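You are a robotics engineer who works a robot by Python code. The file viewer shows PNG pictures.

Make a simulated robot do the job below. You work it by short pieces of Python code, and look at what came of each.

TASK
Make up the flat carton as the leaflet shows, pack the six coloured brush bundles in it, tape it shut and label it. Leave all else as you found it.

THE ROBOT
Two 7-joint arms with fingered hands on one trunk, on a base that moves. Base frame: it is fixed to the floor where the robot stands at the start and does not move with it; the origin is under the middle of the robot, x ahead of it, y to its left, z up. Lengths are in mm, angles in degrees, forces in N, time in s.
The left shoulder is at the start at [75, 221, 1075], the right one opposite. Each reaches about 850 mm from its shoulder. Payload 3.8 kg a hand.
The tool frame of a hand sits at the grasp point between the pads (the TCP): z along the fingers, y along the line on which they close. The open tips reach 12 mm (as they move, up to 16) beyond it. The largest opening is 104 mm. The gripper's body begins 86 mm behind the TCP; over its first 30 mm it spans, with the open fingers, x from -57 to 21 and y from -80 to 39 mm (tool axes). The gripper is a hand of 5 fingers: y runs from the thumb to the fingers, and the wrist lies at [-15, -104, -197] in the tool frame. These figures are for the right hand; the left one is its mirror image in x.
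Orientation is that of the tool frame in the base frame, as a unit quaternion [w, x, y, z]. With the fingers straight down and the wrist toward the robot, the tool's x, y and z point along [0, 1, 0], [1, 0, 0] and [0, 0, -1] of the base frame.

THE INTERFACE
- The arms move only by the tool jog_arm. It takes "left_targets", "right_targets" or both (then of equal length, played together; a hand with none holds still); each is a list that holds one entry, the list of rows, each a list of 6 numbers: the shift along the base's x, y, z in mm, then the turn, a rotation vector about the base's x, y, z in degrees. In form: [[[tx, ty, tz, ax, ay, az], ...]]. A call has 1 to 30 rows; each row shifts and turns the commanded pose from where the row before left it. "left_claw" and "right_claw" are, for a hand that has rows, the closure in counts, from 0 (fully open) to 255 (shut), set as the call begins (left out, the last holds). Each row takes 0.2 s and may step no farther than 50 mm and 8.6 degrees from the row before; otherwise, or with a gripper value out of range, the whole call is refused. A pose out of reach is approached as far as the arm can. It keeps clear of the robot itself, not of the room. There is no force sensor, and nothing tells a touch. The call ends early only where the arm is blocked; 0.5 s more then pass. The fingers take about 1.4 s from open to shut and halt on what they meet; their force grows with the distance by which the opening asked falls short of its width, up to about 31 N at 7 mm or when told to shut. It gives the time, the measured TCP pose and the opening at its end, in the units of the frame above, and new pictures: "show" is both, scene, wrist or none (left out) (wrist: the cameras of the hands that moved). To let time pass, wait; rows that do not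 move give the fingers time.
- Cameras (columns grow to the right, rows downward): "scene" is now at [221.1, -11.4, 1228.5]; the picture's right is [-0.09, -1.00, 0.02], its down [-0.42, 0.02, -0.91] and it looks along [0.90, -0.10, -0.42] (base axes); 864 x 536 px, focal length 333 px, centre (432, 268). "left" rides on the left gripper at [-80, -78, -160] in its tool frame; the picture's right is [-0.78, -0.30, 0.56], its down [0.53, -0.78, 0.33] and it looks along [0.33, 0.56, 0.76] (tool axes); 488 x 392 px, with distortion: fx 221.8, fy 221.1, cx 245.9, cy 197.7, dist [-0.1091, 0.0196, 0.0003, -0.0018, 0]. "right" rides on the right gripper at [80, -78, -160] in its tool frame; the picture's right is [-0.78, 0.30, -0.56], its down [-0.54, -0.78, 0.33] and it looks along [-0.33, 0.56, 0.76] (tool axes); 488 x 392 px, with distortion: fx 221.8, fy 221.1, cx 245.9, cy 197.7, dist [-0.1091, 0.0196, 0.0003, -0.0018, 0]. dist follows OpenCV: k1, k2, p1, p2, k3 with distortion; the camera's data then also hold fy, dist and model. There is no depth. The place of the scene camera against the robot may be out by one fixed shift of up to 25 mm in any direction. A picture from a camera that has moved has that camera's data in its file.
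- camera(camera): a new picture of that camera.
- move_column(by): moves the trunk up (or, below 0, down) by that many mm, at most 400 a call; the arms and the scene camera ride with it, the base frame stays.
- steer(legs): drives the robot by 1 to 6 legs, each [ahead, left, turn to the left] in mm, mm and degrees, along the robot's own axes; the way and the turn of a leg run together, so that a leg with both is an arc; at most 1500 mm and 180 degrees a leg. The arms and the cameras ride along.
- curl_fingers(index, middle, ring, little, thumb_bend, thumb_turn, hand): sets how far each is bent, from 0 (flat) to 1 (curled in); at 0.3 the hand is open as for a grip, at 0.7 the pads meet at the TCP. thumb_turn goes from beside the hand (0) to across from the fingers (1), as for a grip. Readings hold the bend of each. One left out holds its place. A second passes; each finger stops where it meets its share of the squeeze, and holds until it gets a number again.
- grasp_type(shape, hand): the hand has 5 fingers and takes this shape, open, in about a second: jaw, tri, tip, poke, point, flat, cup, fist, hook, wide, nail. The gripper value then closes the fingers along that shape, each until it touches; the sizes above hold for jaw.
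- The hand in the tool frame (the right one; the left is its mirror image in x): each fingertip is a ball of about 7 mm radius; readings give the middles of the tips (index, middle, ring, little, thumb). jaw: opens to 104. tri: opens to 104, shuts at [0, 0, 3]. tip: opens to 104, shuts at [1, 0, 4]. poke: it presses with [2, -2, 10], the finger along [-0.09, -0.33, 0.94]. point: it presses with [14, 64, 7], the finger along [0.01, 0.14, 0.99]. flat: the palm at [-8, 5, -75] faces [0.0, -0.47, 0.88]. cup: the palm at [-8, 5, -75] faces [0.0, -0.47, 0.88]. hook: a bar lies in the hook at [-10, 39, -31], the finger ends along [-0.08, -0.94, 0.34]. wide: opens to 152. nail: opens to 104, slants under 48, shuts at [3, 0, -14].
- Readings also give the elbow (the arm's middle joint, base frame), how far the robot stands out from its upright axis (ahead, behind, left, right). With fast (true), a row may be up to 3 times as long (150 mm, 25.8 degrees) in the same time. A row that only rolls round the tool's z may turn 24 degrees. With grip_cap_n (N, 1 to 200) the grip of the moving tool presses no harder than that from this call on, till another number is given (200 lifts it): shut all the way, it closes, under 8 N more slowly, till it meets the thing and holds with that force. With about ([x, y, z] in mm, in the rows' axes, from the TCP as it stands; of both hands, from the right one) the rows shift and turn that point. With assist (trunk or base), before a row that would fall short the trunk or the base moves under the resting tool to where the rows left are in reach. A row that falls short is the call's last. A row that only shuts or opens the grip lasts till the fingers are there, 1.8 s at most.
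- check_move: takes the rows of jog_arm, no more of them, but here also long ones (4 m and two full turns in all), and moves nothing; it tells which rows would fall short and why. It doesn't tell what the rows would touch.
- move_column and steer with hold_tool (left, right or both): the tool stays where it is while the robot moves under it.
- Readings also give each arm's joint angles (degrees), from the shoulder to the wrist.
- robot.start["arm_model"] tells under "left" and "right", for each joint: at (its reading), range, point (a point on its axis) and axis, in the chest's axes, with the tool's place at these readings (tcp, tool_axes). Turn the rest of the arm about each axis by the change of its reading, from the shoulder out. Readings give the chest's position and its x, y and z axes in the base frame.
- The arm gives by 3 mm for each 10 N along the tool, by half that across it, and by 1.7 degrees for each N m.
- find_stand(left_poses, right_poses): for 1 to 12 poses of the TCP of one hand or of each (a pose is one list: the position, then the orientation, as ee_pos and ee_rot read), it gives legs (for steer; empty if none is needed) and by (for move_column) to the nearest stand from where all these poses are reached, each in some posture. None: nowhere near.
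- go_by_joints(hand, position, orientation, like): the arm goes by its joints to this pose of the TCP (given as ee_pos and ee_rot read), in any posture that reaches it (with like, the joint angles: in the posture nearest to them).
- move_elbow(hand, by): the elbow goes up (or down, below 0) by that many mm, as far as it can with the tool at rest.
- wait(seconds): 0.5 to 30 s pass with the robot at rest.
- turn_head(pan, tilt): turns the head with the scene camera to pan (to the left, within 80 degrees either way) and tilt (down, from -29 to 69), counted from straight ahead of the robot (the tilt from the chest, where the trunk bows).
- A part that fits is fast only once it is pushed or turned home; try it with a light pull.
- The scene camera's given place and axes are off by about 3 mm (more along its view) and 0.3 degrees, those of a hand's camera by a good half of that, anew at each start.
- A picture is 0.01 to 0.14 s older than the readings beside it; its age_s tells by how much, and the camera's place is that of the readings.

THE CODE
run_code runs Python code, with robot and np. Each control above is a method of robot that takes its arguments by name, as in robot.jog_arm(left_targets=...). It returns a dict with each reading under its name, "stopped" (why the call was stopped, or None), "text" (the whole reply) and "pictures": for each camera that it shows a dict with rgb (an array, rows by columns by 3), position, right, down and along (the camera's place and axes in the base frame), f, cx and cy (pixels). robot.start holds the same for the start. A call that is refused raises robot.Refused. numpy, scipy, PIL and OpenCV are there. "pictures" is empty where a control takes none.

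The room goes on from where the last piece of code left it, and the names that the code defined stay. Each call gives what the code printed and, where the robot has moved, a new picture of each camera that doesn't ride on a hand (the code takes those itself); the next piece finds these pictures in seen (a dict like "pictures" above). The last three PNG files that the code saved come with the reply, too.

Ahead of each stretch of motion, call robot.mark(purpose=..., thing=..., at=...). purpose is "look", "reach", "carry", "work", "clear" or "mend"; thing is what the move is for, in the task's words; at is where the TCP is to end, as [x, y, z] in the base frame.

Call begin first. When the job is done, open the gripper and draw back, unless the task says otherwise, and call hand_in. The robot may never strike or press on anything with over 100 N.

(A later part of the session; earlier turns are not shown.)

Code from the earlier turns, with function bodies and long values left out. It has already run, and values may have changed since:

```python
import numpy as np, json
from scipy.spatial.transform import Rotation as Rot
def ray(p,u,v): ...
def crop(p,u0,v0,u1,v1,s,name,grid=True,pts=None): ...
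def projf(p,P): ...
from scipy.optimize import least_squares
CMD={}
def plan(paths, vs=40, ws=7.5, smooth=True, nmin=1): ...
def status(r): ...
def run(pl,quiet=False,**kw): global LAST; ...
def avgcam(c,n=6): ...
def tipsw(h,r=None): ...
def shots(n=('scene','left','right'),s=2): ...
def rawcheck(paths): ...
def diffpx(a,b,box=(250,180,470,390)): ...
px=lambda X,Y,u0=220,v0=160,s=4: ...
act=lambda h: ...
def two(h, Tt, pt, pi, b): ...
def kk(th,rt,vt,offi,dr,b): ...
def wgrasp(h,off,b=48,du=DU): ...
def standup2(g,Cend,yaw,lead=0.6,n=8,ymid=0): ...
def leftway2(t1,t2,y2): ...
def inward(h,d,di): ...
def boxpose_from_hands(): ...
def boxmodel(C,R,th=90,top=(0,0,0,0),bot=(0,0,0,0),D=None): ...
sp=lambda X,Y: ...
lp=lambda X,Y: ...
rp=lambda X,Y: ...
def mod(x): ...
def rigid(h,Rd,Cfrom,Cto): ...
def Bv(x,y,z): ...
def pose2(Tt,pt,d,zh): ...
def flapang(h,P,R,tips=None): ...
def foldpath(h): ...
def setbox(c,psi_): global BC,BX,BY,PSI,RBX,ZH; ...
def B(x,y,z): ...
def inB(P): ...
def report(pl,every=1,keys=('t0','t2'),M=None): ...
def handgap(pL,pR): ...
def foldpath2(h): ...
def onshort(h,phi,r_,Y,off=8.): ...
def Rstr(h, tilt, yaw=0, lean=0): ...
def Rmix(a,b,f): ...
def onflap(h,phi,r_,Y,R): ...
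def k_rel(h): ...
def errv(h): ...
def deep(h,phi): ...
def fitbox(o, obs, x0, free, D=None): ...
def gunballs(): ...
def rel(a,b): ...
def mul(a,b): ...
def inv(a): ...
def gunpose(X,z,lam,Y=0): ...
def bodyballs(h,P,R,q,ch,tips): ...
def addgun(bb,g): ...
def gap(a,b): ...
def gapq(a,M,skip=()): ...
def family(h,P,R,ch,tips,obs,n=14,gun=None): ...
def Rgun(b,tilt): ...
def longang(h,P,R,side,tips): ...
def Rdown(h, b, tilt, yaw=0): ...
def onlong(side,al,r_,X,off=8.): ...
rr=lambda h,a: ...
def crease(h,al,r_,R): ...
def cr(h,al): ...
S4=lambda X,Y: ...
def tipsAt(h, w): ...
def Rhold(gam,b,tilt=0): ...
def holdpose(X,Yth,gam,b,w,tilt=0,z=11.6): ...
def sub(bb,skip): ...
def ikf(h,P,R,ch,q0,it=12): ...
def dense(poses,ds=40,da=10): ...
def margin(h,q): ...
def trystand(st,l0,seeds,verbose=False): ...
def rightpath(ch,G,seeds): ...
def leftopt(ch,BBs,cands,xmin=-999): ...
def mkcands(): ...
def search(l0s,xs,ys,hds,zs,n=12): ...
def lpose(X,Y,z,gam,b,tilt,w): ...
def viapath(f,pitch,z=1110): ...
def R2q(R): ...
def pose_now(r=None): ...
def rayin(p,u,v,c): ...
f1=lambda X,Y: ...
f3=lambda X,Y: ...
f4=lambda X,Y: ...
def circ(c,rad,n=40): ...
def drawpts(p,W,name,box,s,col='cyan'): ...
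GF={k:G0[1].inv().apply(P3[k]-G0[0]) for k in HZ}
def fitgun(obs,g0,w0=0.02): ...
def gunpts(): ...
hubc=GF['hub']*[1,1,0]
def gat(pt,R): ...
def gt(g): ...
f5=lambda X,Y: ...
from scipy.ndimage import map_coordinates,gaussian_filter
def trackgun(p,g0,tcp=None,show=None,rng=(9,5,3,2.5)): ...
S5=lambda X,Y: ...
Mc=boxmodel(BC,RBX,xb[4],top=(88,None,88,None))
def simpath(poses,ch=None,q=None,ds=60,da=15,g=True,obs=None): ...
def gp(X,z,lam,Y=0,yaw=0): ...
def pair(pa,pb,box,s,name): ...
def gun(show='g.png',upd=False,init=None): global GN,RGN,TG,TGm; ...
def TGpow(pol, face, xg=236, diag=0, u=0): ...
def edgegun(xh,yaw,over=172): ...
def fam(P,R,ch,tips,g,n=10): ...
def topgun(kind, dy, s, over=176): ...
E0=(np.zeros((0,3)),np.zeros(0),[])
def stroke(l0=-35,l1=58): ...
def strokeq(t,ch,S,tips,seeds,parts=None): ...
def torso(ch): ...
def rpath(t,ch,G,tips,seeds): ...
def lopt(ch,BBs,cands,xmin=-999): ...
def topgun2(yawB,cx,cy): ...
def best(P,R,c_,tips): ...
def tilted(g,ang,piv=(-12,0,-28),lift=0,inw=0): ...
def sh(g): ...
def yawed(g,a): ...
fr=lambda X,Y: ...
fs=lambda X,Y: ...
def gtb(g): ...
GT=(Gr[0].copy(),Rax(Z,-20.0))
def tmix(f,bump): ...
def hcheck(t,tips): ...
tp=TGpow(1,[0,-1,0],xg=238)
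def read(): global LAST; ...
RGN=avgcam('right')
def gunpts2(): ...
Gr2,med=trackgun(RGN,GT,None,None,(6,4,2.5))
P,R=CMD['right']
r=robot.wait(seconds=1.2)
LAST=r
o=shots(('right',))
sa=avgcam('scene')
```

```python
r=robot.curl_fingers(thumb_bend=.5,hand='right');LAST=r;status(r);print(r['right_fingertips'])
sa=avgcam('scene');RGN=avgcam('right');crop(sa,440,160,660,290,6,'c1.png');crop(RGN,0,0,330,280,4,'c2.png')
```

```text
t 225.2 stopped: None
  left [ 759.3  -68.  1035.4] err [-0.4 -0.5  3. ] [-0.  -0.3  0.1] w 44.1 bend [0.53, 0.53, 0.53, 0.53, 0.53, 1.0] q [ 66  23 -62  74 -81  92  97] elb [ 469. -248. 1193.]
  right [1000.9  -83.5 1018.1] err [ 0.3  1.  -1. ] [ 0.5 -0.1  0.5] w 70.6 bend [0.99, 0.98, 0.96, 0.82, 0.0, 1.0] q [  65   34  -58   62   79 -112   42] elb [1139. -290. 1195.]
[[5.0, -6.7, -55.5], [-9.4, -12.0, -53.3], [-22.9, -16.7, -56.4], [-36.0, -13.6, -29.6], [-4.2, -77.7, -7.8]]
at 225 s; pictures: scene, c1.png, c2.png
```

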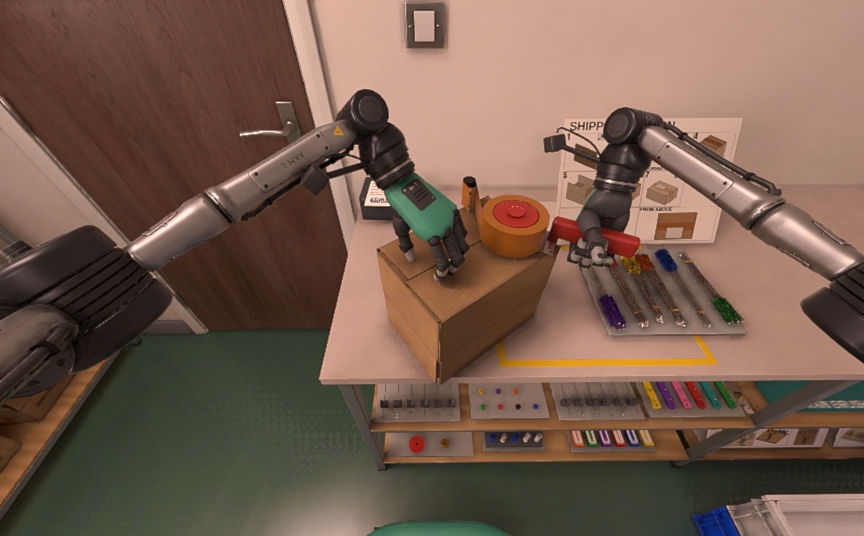

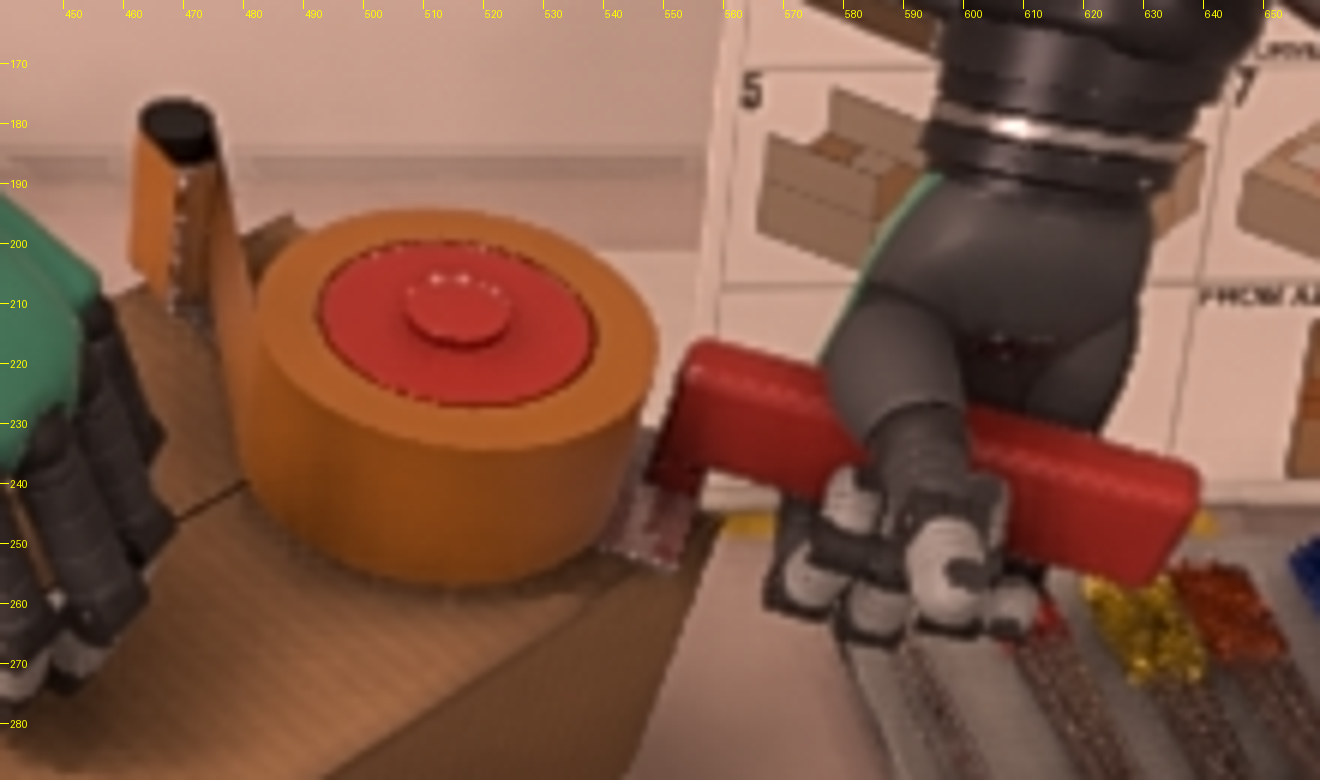

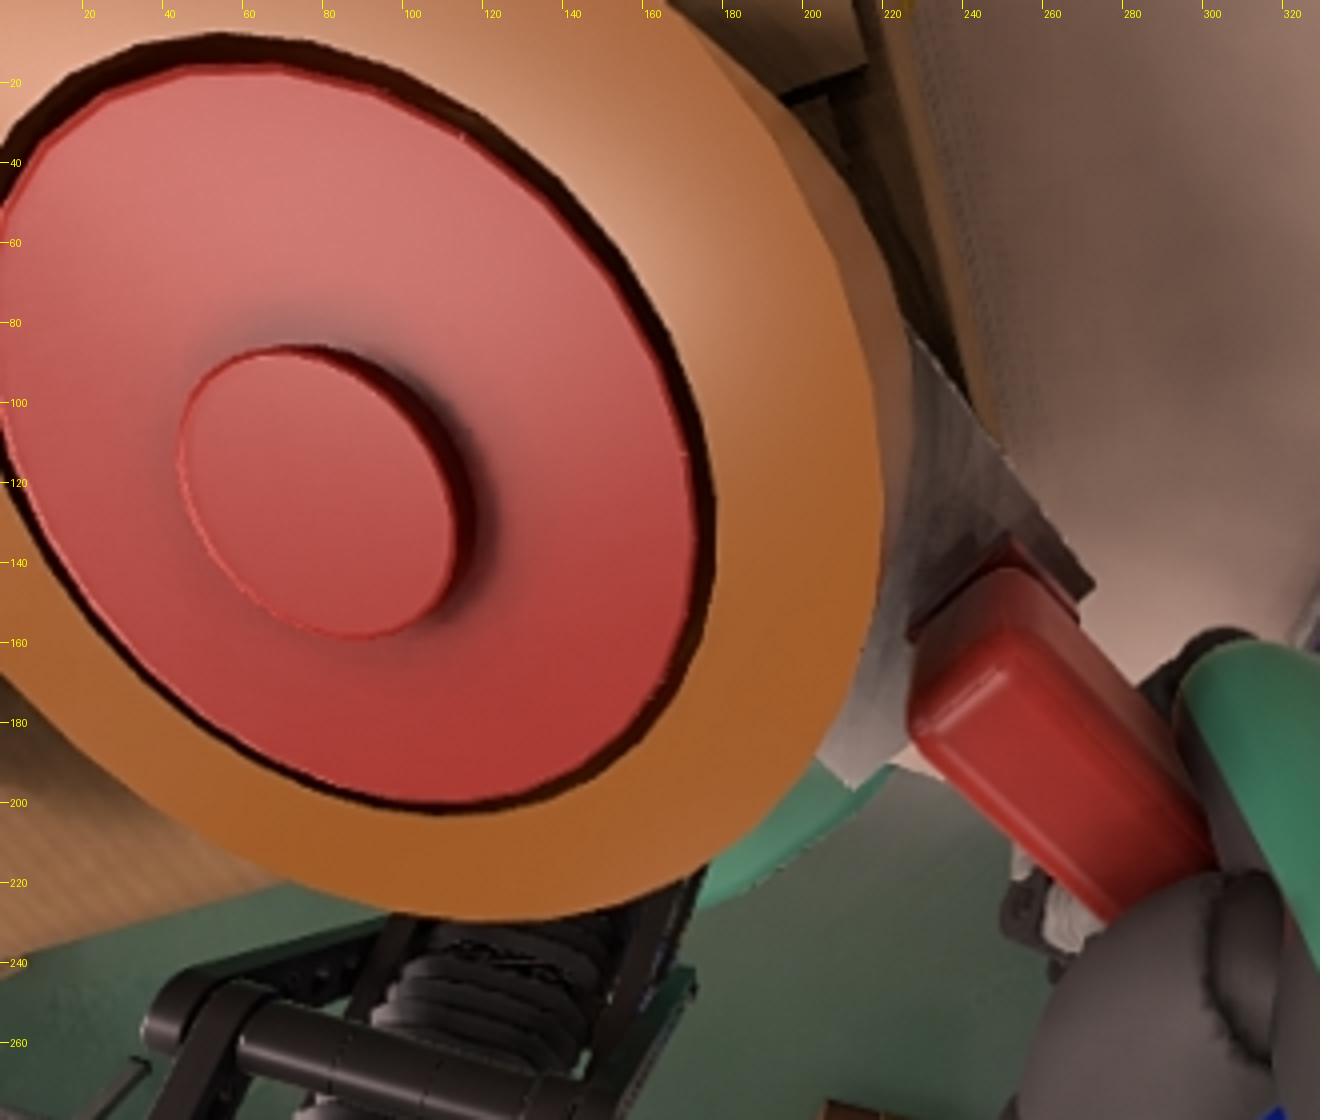

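```python
def edges(p,g,w,Cs):
    I=gaussian_filter(p['rgb'].astype(float),(.6,.6,0));H_,W_=I.shape[:2];PT=[];UV=[];NN=[];WW=[]
    for c,rad,n,kind,wt in Cs:
        a=circ(c,rad,n);u=np.array(projf(p,g[1].apply(a)+g[0]));t=np.roll(u,-1,0)-np.roll(u,1,0);nn=np.stack([t[:,1],-t[:,0]],1);nn/=np.linalg.norm(nn,axis=1)[:,None]+1e-9
        d=g[1].apply(a)+g[0]-p['position'];cs=d@np.array(p['along'])/np.linalg.norm(d,axis=1)
        s=np.arange(-w,w+.01,.25);S=u[:,None]+nn[:,None]*s[None,:,None]
        V=np.stack([map_coordinates(I[...,k],[S[...,1],S[...,0]],order=1,mode='nearest') for k in range(3)],-1)
        if kind=='v': sc=V[...,0].max(1)[:,None]-V[...,0]
        else:
            Vn=np.concatenate([np.log(V+12),3*np.log((V[...,:1]+12)/(V[...,2:]+12))],-1);sc=np.linalg.norm(np.gradient(Vn,axis=1),axis=2)
        j=(sc*np.exp(-(s/w)**2*.5)).argmax(1);ok=(u[:,0]>w+1)&(u[:,0]<W_-w-2)&(u[:,1]>w+1)&(u[:,1]<H_-w-2)&(cs>.5)
        PT.append(a[ok]);UV.append((u+nn*s[j][:,None])[ok]);NN.append(nn[ok]);WW.append(np.full(ok.sum(),wt))
    return tuple(map(np.concatenate,(PT,UV,NN,WW)))
CS_=[(hubc+[0,0,24],54,48,'e',1.),(hubc+[0,0,24],37.4,40,'v',1.),(np.array([0,0,25.5]),12,20,'e',2.)]
CR_=[(hubc+[0,0,24],54,64,'e',.4),(hubc+[0,0,24],37.4,56,'v',.4)]
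def track2(ps,pr,g0,pts=(),rng=(5,3,2),wrot=.01):
    def mk(x): return g0[0]+x[:3],Rot.from_rotvec(np.radians(x[3:]))*g0[1]
    x=np.zeros(6)
    for w in rng:
        g=mk(x);E=[(p,*edges(p,g,w*k,Cs)) for p,k,Cs in((ps,1,CS_),(pr,2.5,CR_)) if p is not None]
        def f(z):
            g=mk(z)
            return np.concatenate([((np.array(projf(p,g[1].apply(PT)+g[0]))-UV)*NN).sum(1)*WW for p,PT,UV,NN,WW in E]+[2*(np.array(projf(p,(g[1].apply(GF[k])+g[0])[None]))[0]-[u,v]) for k,p,u,v in pts]+[z*wrot])
        s_=least_squares(f,x,loss='soft_l1',f_scale=.5);x=s_.x
    return mk(x),np.median(np.abs(s_.fun))
fs=lambda X,Y:px(X,Y,440,160,6);fr=lambda X,Y:px(X,Y,0,0,4)
pts=[('roller',sa,*fs(177,119)),('hub',sa,*fs(457,307)),('plate',sa,*fs(678,568)),('hub',RGN,*fr(325,500)),('plate',RGN,*fr(853,789))]
g=fitgun(pts,GT);GN,med=track2(sa,RGN,g,[pts[0],pts[4]]);TG=TGm=TGref=rel(GN,act('right'));print(med,TG[0],np.degrees((TG[1]*tp[1].inv()).as_rotvec()),'wrist',TG[1].apply([-15,-104,-197])+TG[0])
drawpts(sa,GN[1].apply(gunpts2())+GN[0],'c1.png',(440,160,660,290),6);drawpts(RGN,GN[1].apply(gunpts2())+GN[0],'c2.png',(0,0,330,280),4)
FIST=np.array(LAST['right_fingertips']);TGs=FIST
```

```text
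gun fit dx [18.4 25.4 -1.5 -1.7  0.5 -8.1] res 0.68
0.2614101232997638 [227.7 -90.9 -38.3] [1.4 1.3 9.1] wrist [227.4  30.6 149.1]
at 225 s; pictures: c1.png, c2.png
```

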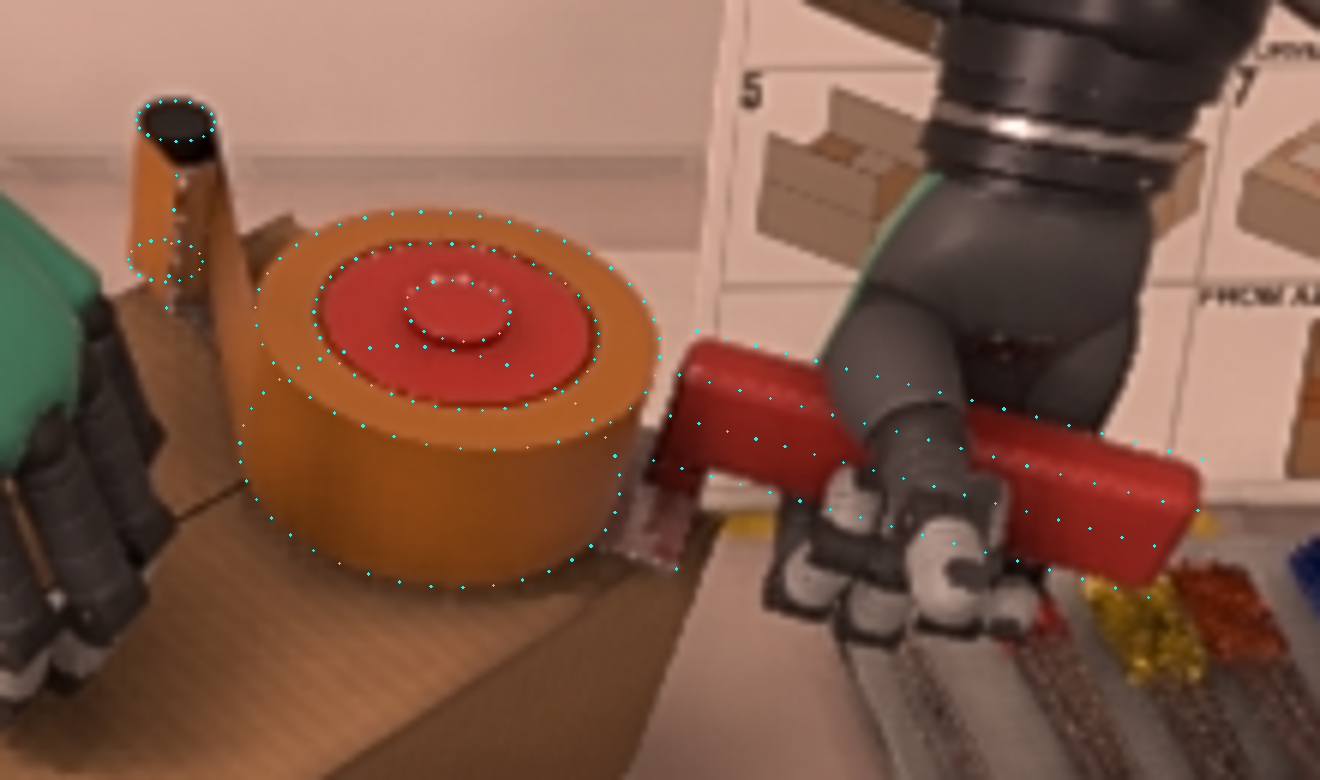

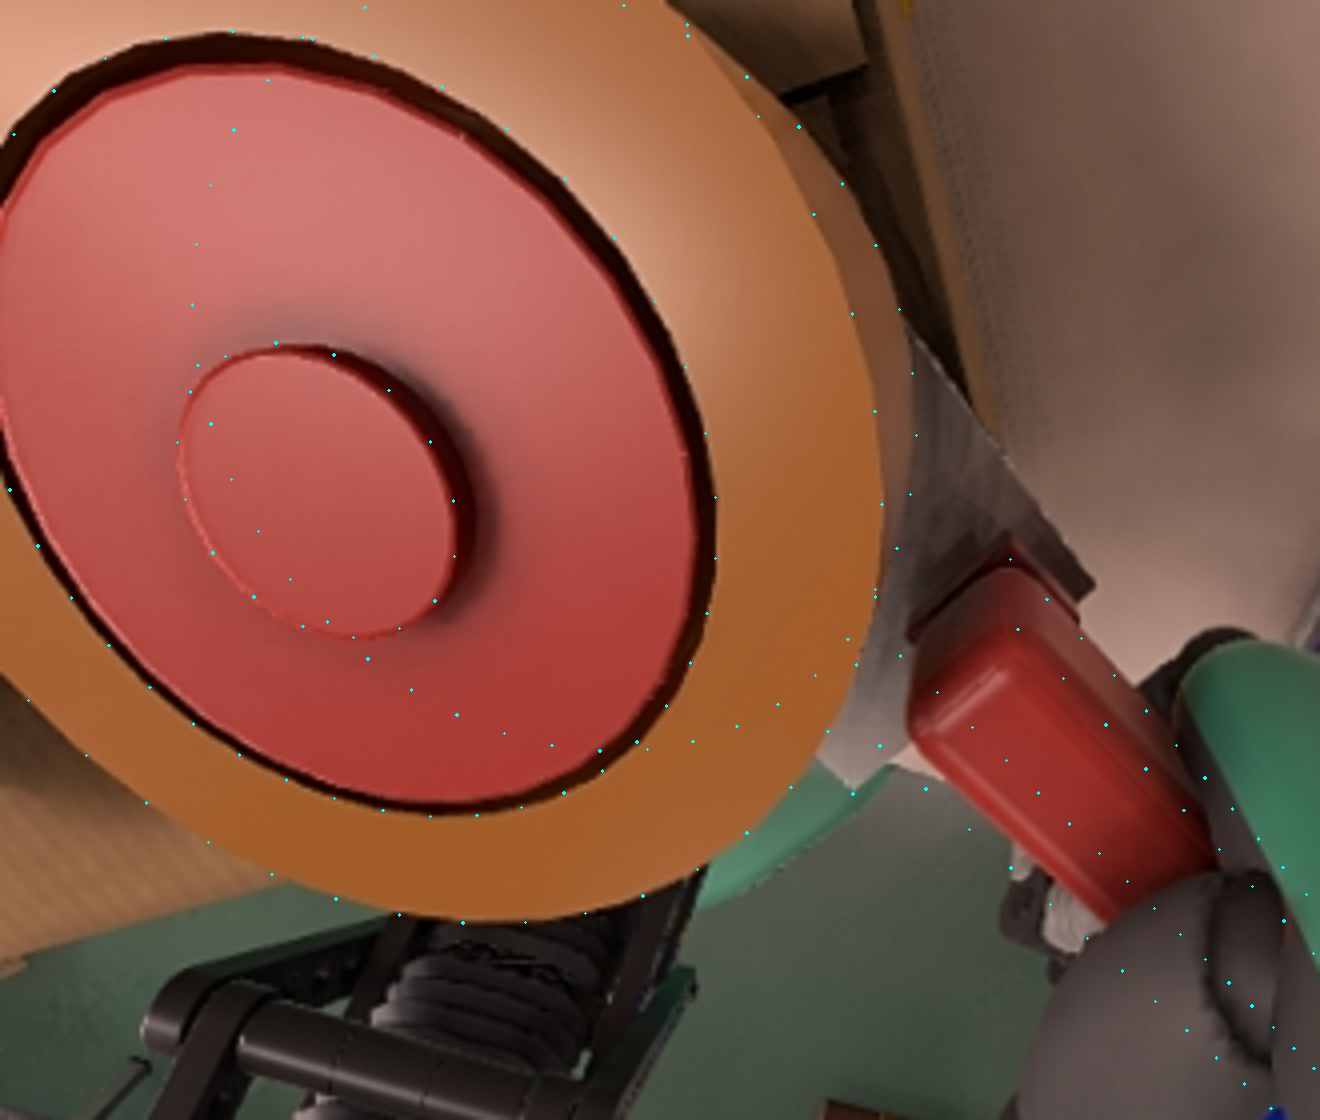

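```python
for l0 in(-35,-42,-50):
    GS=gp(165,-50,l0,yaw=-1.2)
    GP=[(GN[0]+Bv(8,-5,22),Rmix(GN[1],GS[1],.1)),(B(130,65,62),Rmix(GN[1],GS[1],.45)),(B(180,25,15),Rmix(GN[1],GS[1],.82)),GS]
    print(l0,rawcheck({'right':[gt(g) for g in GP+[gunpose(*s) for s in stroke(l0,56)]]}))
GS=gp(165,-50,-42,yaw=-1.2)
GP=[(GN[0]+Bv(8,-5,22),Rmix(GN[1],GS[1],.1)),(B(130,65,62),Rmix(GN[1],GS[1],.45)),(B(180,25,15),Rmix(GN[1],GS[1],.82)),GS]
simpath([GN]+GP+[gunpose(*s) for s in stroke(-42,56)],ds=60,da=18)
```

```text
-35 right hand would fall short: row 11, 12 (row 11: the arm would meet the other arm; short by 81.0 mm and 10.0 degrees; another posture of the arm reaches the last pose; with assist the robot looks for a place from which the rows are in reach)

-42 right hand would fall short: row 11, 12 (row 11: the arm would meet the other arm; short by 81.0 mm and 10.0 degrees; another posture of the arm reaches the last pose; with assist the robot looks for a place from which the rows are in reach)

-50 right hand would fall short: row 3, 11, 12 (row 3: the arm is stretched; short by 19.0 mm and 6.0 degrees; another posture of the arm reaches the last pose; with assist the robot looks for a place from which the rows are in reach)

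[79. 92. 31.] [  65.   33.  -58.   61.   79. -112.   42.] 0.0 (-5, 'plate', 't2') 174 49 (262, 'fore', 'torso')
[87. 87. 53.] [  70.   34.  -61.   59.   72. -107.   30.] 0.1 (6, 'roll', 't0') 174 75 (269, 'fore', 'torso')
[101.  80.  56.] [ 72.  33. -63.  53.  65. -97.  15.] 0.2 (-9, 'roll', 't0') 171 113 (269, 'fore', 'torso')
[116.  72.  59.] [ 75.  32. -65.  48.  60. -85.   3.] 0.2 (-2, 'roll', 'w1') 179 146 (267, 'fore', 'torso')
[130.  65.  62.] [ 77.  30. -65.  42.  57. -72.  -9.] 0.2 (26, 'blade', 't2') 156 159 (265, 'fore', 'torso')
[147.  52.  46.] [ 77.  29. -64.  36.  57. -56. -23.] 0.0 (28, 'roller', 't2') 124 173 (263, 'fore', 'torso')
[163.  38.  31.] [ 77.  27. -61.  30.  61. -41. -41.] 0.1 (28, 'roller', 't2') 105 187 (260, 'fore', 'torso')
[180.  25.  15.] [ 76.  25. -54.  24.  75. -29. -70.] 0.0 (34, 'roller', 'w1') 93 203 (257, 'fore', 'torso')
[172.  12. -18.] [ 68.  30. -51.  37.  83. -23. -83.] 0.3 (25, 'roller', 'w1') 76 200 (262, 'fore', 'torso')
[165.   0. -50.] [  60.   31.  -42.   44.   98.  -20. -110.] 0.0 (19, 'roller', 'w1') 64 203 (254, 'fore', 'torso')
[146.  -0. -50.] [  58.   34.  -45.   50.   95.  -18. -102.] 0.0 (0, 'roller', 'w1') 74 186 (256, 'fore', 'torso')
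[146.  -0.   3.] [ 66.  42. -57.  62.  75. -16. -74.] 0.0 (0, 'roller', 'w1') 125 172 (279, 'fore', 'torso')
[128.  -0.  10.] [ 66.  47. -60.  81.  27. -20. -33.] 0.0 (-9, 'roller', 't2') 163 153 (287, 'fore', 'torso')
[110.   0.  17.] [ 60.  46. -53.  96.   8. -30. -31.] 0.0 (-3, 'roller', 't0') 205 134 (280, 'fore', 'torso')
[55.  0. 17.] [ 56.  43. -53. 107.  -2. -41. -30.] 0.0 (-3, 'roller', 't0') 259 80 (264, 'fore', 'torso')
[ 0.  0. 17.] [ 55.  38. -56. 115. -10. -52. -32.] 0.2 (-3, 'roller', 't0') 308 26 (236, 'fore', 'torso')
[-55.  -0.  17.] [ 55.  30. -61. 119. -18. -62. -35.] 0.2 (-3, 'roller', 't0') 312 -10 (201, 'fore', 'torso')
[-110.   -0.   17.] [ 56.  21. -67. 120. -25. -72. -39.] 0.1 (-3, 'roller', 't0') 299 -21 (167, 'fore', 'torso')
[-128.    0.   10.] [ 59.  11. -81. 116. -39. -78. -48.] 0.0 (-9, 'roller', 't0') 302 -17 (128, 'wrist', 'torso')
[-146.    0.    3.] [ 60.   1. -93. 107. -49. -81. -56.] 0.0 (0, 'roller', 'w3') 319 -27 (93, 'wrist', 'torso')
[-146.    0.  -50.] [  56.   -3. -104.   95.  -58.  -82.  -53.] 0.3 (0, 'roller', 'w3') 323 -10 (77, 'wrist', 'waist')
[-148.    0.  -52.] [ 56.   2. -97. 103. -53. -81. -48.] 0.0 (0, 'blade', 'w3') 310 -27 (99, 'wrist', 'waist')
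[-150.    0.  -55.] [ 56.   8. -90. 109. -48. -80. -41.] 0.0 (-3, 'blade', 'w3') 299 -25 (110, 'wrist', 'torso')
at 225 s; pictures: scene
```

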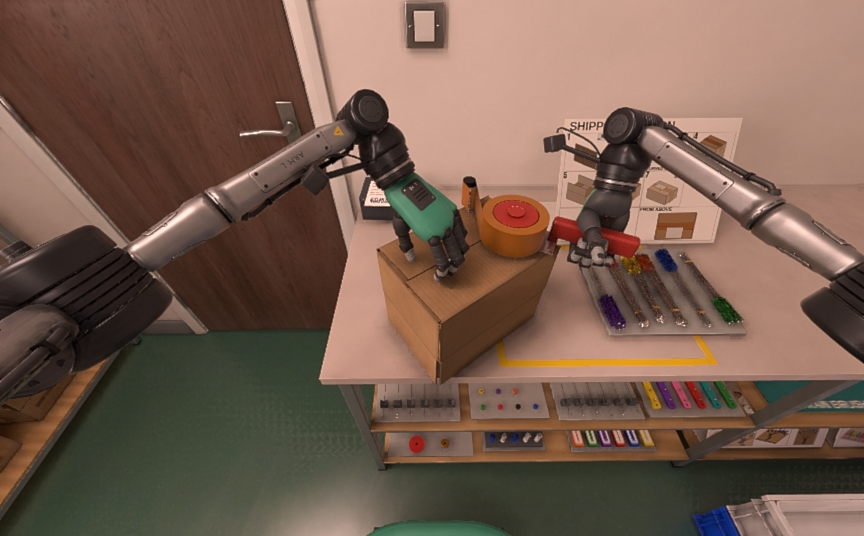

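```python
GS=gp(164,-50,-46,yaw=-1.2)
GP=[(GN[0]+Bv(4,-6,32),Rmix(GN[1],GS[1],.04)),(B(105,65,92),Rmix(GN[1],GS[1],.25)),(B(145,40,72),Rmix(GN[1],GS[1],.55)),(B(170,12,10),Rmix(GN[1],GS[1],.85)),GS]
chk=rawcheck({'right':[gt(g) for g in GP+[gp(135,-50,-48)]]});print(chk)
pl=plan({'right':[gt(g) for g in GP]},vs=32,ws=7)
gaps=[gapq(addgun(E0,mul(p,inv(TG))),Mc)[0] for p in pl['right']];print(gaps)
if chk.startswith('every') and min(gaps[1:])>5:
    robot.mark(purpose='carry',thing='tape gun',at=[float(v) for v in gt(GS)[0]])
    r=run(pl)
def gun(show=True,upd=False,box=None):
    global TG,GN,RGN,TGm,SA
    RGN=avgcam('right',3);SA=avgcam('scene',5);a=act('right')
    GN,med=track2(SA,RGN,mul(a,inv(TGm)),wrot=np.array([.02,.02,.02,.15,.15,.15]));t=rel(GN,a);TGm=t
    if show:
        W=GN[1].apply(gunpts2())+GN[0];u=np.array(projf(SA,W));c=(u.min(0)+u.max(0))/2
        box=box or tuple(int(v) for v in(max(0,c[0]-130),max(0,c[1]-105),max(0,c[0]-130)+260,max(0,c[1]-105)+220));drawpts(SA,W,'g.png',box,5)
    print('gun med %.2f'%med,'TG',t[0],'drot vs TG',np.degrees((t[1]*TG[1].inv()).as_rotvec()))
    h_=GN[1].apply([1,0,0]);z_=GN[1].apply([0,0,1])
    print(' roller in B',inB(GN[0])[0],'cmd',inB(mul(CMD['right'],inv(TG))[0])[0],'lean %.1f'%np.degrees(np.arctan2(-h_@BX,h_[2])),'axis dX %.1f dZ %.1f deg'%(np.degrees(np.arcsin(z_@BX)),np.degrees(np.arcsin(z_[2]))))
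    if upd: TG=t
gun();drawpts(RGN,GN[1].apply(gunpts2())+GN[0],'c2.png',(0,0,330,280),3);print(LAST['right_fingertips'])
```

```text
every row is in reach

[25, 28, 27, 25, 22, 20, 26, 37, 49, 47, 43, 40, 35, 31, 26, 24, 24, 22, 18]
t 229.6 stopped: None
  left [ 758.6  -68.9 1036.2] err [-1.1 -1.4  3.8] [0.1 0.  0.1] w 43.6 bend [0.53, 0.53, 0.53, 0.53, 0.53, 1.0] q [ 67  23 -62  75 -81  92  98] elb [ 467. -249. 1195.]
  right [1135.1  238.5 1061.6] err [ 2.  -0.9 -0.9] [ 0.6 -0.5 -0.1] w 69.8 bend [0.99, 0.99, 0.98, 0.83, 0.09, 1.0] q [  60   28  -36   38  101  -23 -115] elb [1120. -292. 1178.]
gun med 1.14 TG [238.8 -73.  -23.6] drot vs TG [ 3.2 -5.5  5.9]
 roller in B [161.3  -4.  -47.7] cmd [164.  -0. -50.] lean -51.4 axis dX 0.7 dZ 5.8 deg
[[5.0, -6.3, -55.6], [-10.0, -8.6, -55.8], [-22.6, -15.0, -59.3], [-34.1, -15.5, -32.2], [-9.4, -71.8, -6.2]]
at 230 s; pictures: scene, g.png, c2.png
```

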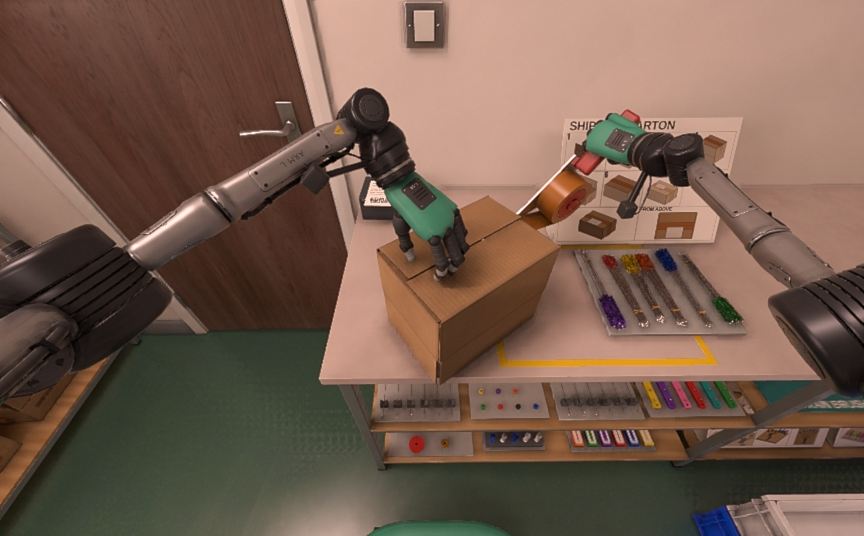

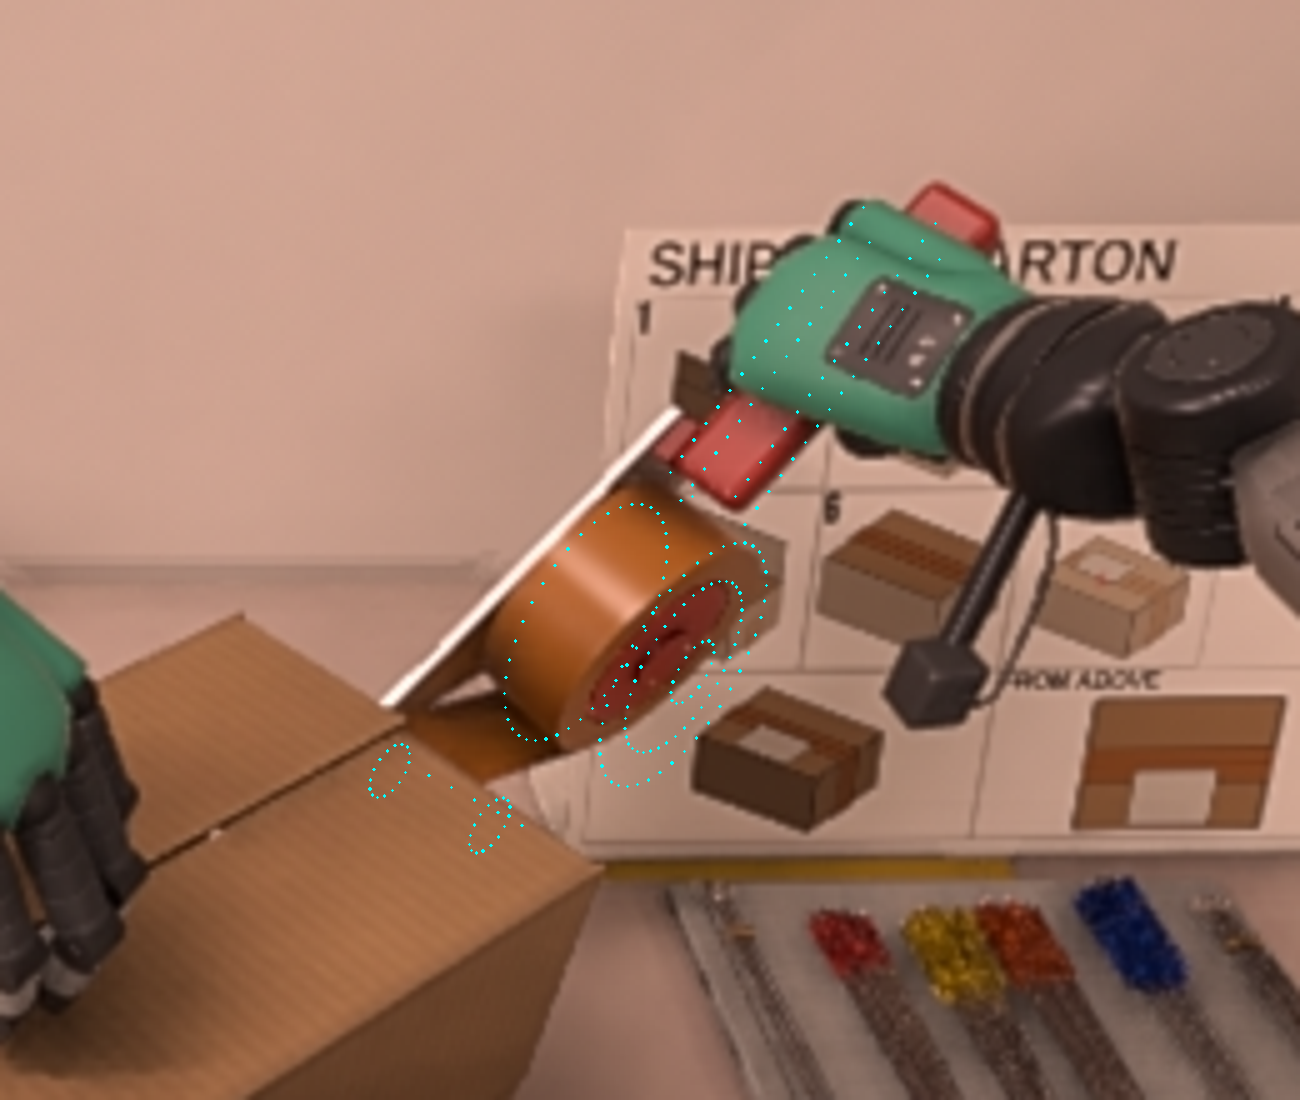

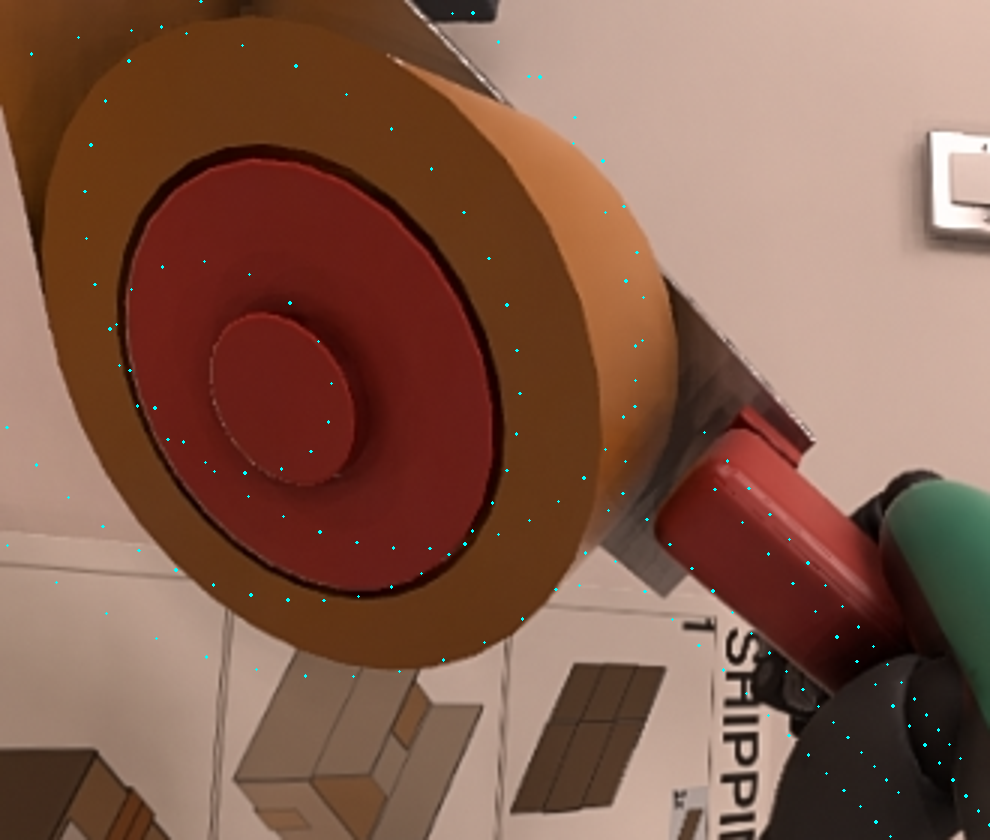

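```python
g_old=mul(act('right'),inv(TGref));o_,d_=ray(RGN,*px(1096,584,0,0,4));o_=g_old[1].inv().apply(o_-g_old[0]);d_=g_old[1].inv().apply(d_);GF['plateF']=o_+d_*(-26.5-o_[2])/d_[2];print(GF['plateF'])
fr=lambda X,Y:px(X,Y,0,0,3)
pts=[('hub',RGN,*fr(286,404)),('plate',RGN,*fr(664,597)),('plateF',RGN,*fr(816,441))]
g=fitgun(pts+[(np.array([238,-38,0.]),RGN,*projf(RGN,(g_old[1].apply([238,-38,0])+g_old[0])[None])[0])][:0],g_old,np.array([.03,.03,.03,.1,.1,.1]))
CR_=[(hubc+[0,0,24],54,64,'e',.5),(hubc+[0,0,24],37.4,56,'v',.5)]
g,med=track2(None,RGN,g,pts[1:],rng=(8,5,3,2));print(med,inB(g[0]))
CS0=CS_[:2]
def track2(ps,pr,g0,pts=(),rng=(5,3,2),wrot=.01,roller=True):
    def mk(x): return g0[0]+x[:3],Rot.from_rotvec(np.radians(x[3:]))*g0[1]
    x=np.zeros(6)
    for w in rng:
        g=mk(x);E=[(p,*edges(p,g,w*k,Cs)) for p,k,Cs in((ps,1,CS_ if roller else CS0),(pr,2.5,CR_)) if p is not None]
        def f(z):
            g=mk(z)
            return np.concatenate([((np.array(projf(p,g[1].apply(PT)+g[0]))-UV)*NN).sum(1)*WW for p,PT,UV,NN,WW in E]+[2*(np.array(projf(p,(g[1].apply(GF[k])+g[0])[None]))[0]-[u,v]) for k,p,u,v in pts]+[z*wrot])
        s_=least_squares(f,x,loss='soft_l1',f_scale=.5);x=s_.x
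    return mk(x),np.median(np.abs(s_.fun))
GN,med=track2(SA,RGN,g,pts[1:],roller=False);t=rel(GN,act('right'));print(med,inB(GN[0]),t[0],np.degrees((t[1]*TGref[1].inv()).as_rotvec()),'wrist',t[1].apply([-15,-104,-197])+t[0])
def gunpts2(): 
    return np.vstack([gunpts(),[[x,y,z] for x in np.linspace(168,292,17) for y in(-48,-27) for z in(-15,15)],[GF['plate'],GF['plateF']]])
W=GN[1].apply(gunpts2())+GN[0];drawpts(SA,W,'g.png',(480,95,680,265),6);drawpts(RGN,W,'c2.png',(0,0,330,280),3)
```

```text
[178.7 -17.3 -26.5]
gun fit dx [-10.2  35.9 -13.3  13.1   3.3  -1.2] res 0.58
0.1589722758947632 [[180.   33.5 -71.2]]
0.3360846331174125 [[179.5  32.8 -69.9]] [219.1 -94.7 -32.2] [-5.4  9.1 -5.6] wrist [260.   41.7 139.8]
at 230 s; pictures: g.png, c2.png
```

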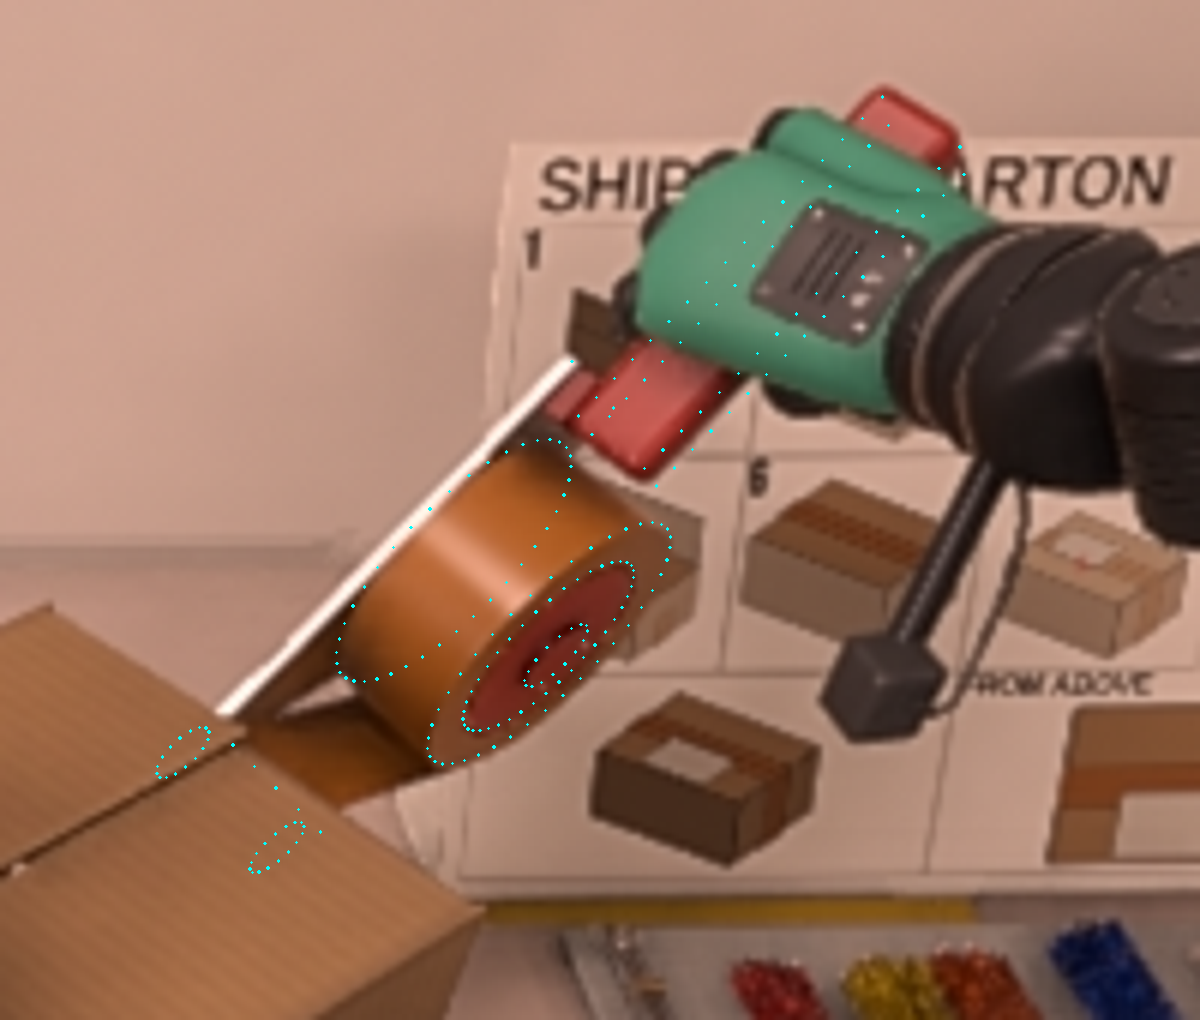

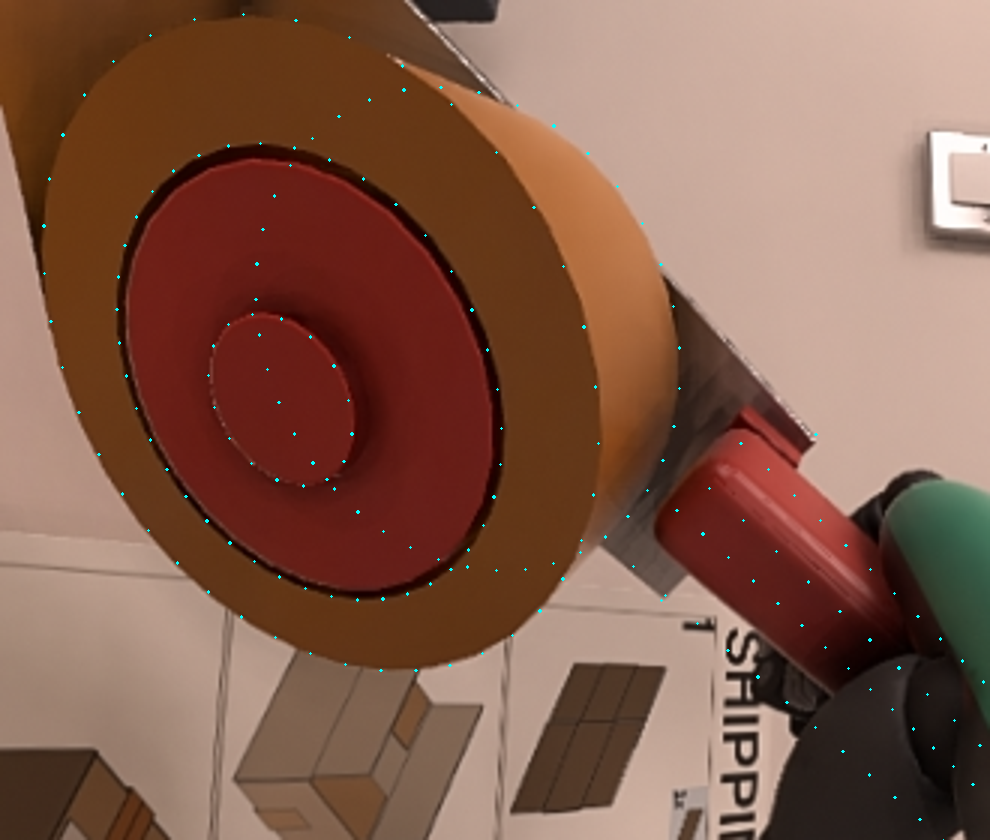

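```python
TG=TGm=TGref=t;HT=inv(t)[1].apply([238,-38,0])+inv(t)[0];print('handle in tool',HT,'tips in gun',t[1].apply(np.array(LAST['right_fingertips']))+t[0])
def track3(ps,pr,g0,hw,rng=(5,3,2),roller=False):
    def mk(x): return g0[0]+x[:3],Rot.from_rotvec(np.radians(x[3:]))*g0[1]
    x=np.zeros(6)
    for i,w in enumerate(rng):
        g=mk(x);E=[(p,*edges(p,g,w*k,Cs)) for p,k,Cs in((ps,1,CS_ if roller else CS0),(pr,2.5,CR_)) if p is not None and (p is pr or i>=2)]
        def f(z):
            g=mk(z)
            return np.concatenate([((np.array(projf(p,g[1].apply(PT)+g[0]))-UV)*NN).sum(1)*WW for p,PT,UV,NN,WW in E]+[.25*(g[1].apply([238,-38,0])+g[0]-hw),z*.005])
        s_=least_squares(f,x,loss='soft_l1',f_scale=.5);x=s_.x
    return mk(x),np.median(np.abs(s_.fun))
def gun(show=True,upd=False,roller=False,scene=True):
    global TG,GN,RGN,TGm,SA
    RGN=avgcam('right',3);SA=avgcam('scene',5);a=act('right')
    GN,med=track3(SA if scene else None,RGN,mul(a,inv(TGm)),a[1].apply(HT)+a[0],(9,6,4,3,2),roller);t=rel(GN,a);TGm=t
    if show:
        W=GN[1].apply(gunpts2())+GN[0];u=np.array(projf(SA,W));c=(u.min(0)+u.max(0))/2
        box=tuple(int(v) for v in(max(0,c[0]-130),max(0,c[1]-105),max(0,c[0]-130)+260,max(0,c[1]-105)+220));drawpts(SA,W,'g.png',box,5);drawpts(RGN,W,'g2.png',(0,0,330,280),2)
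    print('gun med %.2f'%med,'TG',t[0],'drot vs TG',np.degrees((t[1]*TG[1].inv()).as_rotvec()))
    h_=GN[1].apply([1,0,0]);z_=GN[1].apply([0,0,1])
    print(' roller in B',inB(GN[0])[0],'cmd',inB(mul(CMD['right'],inv(TG))[0])[0],'lean %.1f'%np.degrees(np.arctan2(-h_@BX,h_[2])),'axis dX %.1f dZ %.1f deg'%(np.degrees(np.arcsin(z_@BX)),np.degrees(np.arcsin(z_[2]))),'bend',LAST['right_bend'])
    if upd: TG=t
FIST=TGs=np.array(LAST['right_fingertips'])
for l0 in(-44,-50,-56): print(l0,rawcheck({'right':[gt(gp(154,-52,l0,yaw=-1.2)),gt(gp(135,-52,l0,yaw=-1.2)),gt(gp(137,5,l0+4,yaw=-1.2))]})[:150])
GS=gp(154,-52,-47,yaw=-1.2);simpath([GN,GS])
bias=errv('right');Rbias=act('right')[1]*CMD['right'][1].inv()
def gtb(g): P,R=gt(g);return P-bias,Rbias.inv()*R
r=run(plan({'right':[gtb(GS)]},vs=18,ws=4));gun()
```

```text
handle in tool [-15.4  -8.7 -65.5] tips in gun [[ 217.2  -47.1   -2.4]
 [ 232.4  -47.1   -3.1]
 [ 246.1  -45.9    1.7]
 [ 256.6  -70.1  -11.3]
 [ 242.3 -118.4   32.5]]
-44 every row is in reach

-50 every row is in reach

-56 right hand would fall short: row 1, 2 (row 1: the arm is stretched; short by 24.0 mm and 9.0 degrees; another posture of the arm reaches the last pose
[179.  33. -70.] [  60.   28.  -36.   37.  101.  -24. -117.] 0.1 (32, 'roller', 'w1') 42 229 (248, 'fore', 'torso')
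[154.  -0. -52.] [  68.   27.  -46.   30.   96.  -34. -103.] 0.1 (8, 'roller', 'w1') 58 195 (257, 'fore', 'torso')
t 230.9 stopped: None
  left [ 758.8  -69.1 1036.2] err [-0.9 -1.6  3.8] [0.1 0.  0.1] w 43.3 bend [0.53, 0.53, 0.53, 0.53, 0.53, 1.0] q [ 67  23 -62  75 -81  92  98] elb [ 467. -249. 1195.]
  right [1126.7  228.5 1047.6] err [ 2.2  0.2 -1.3] [0.1 0.2 0. ] w 69.8 bend [0.99, 0.99, 0.98, 0.83, 0.09, 1.0] q [  68   26  -44   29   95  -35 -103] elb [1111. -271. 1212.]
gun med 0.27 TG [219.7 -94.3 -32. ] drot vs TG [-0.   0.1 -0.1]
 roller in B [153.5   0.6 -49.7] cmd [151.9   1.  -47.9] lean -47.8 axis dX -1.1 dZ -0.0 deg bend [0.99, 0.99, 0.98, 0.83, 0.09, 1.0]
at 231 s; pictures: scene, g.png, g2.png
```

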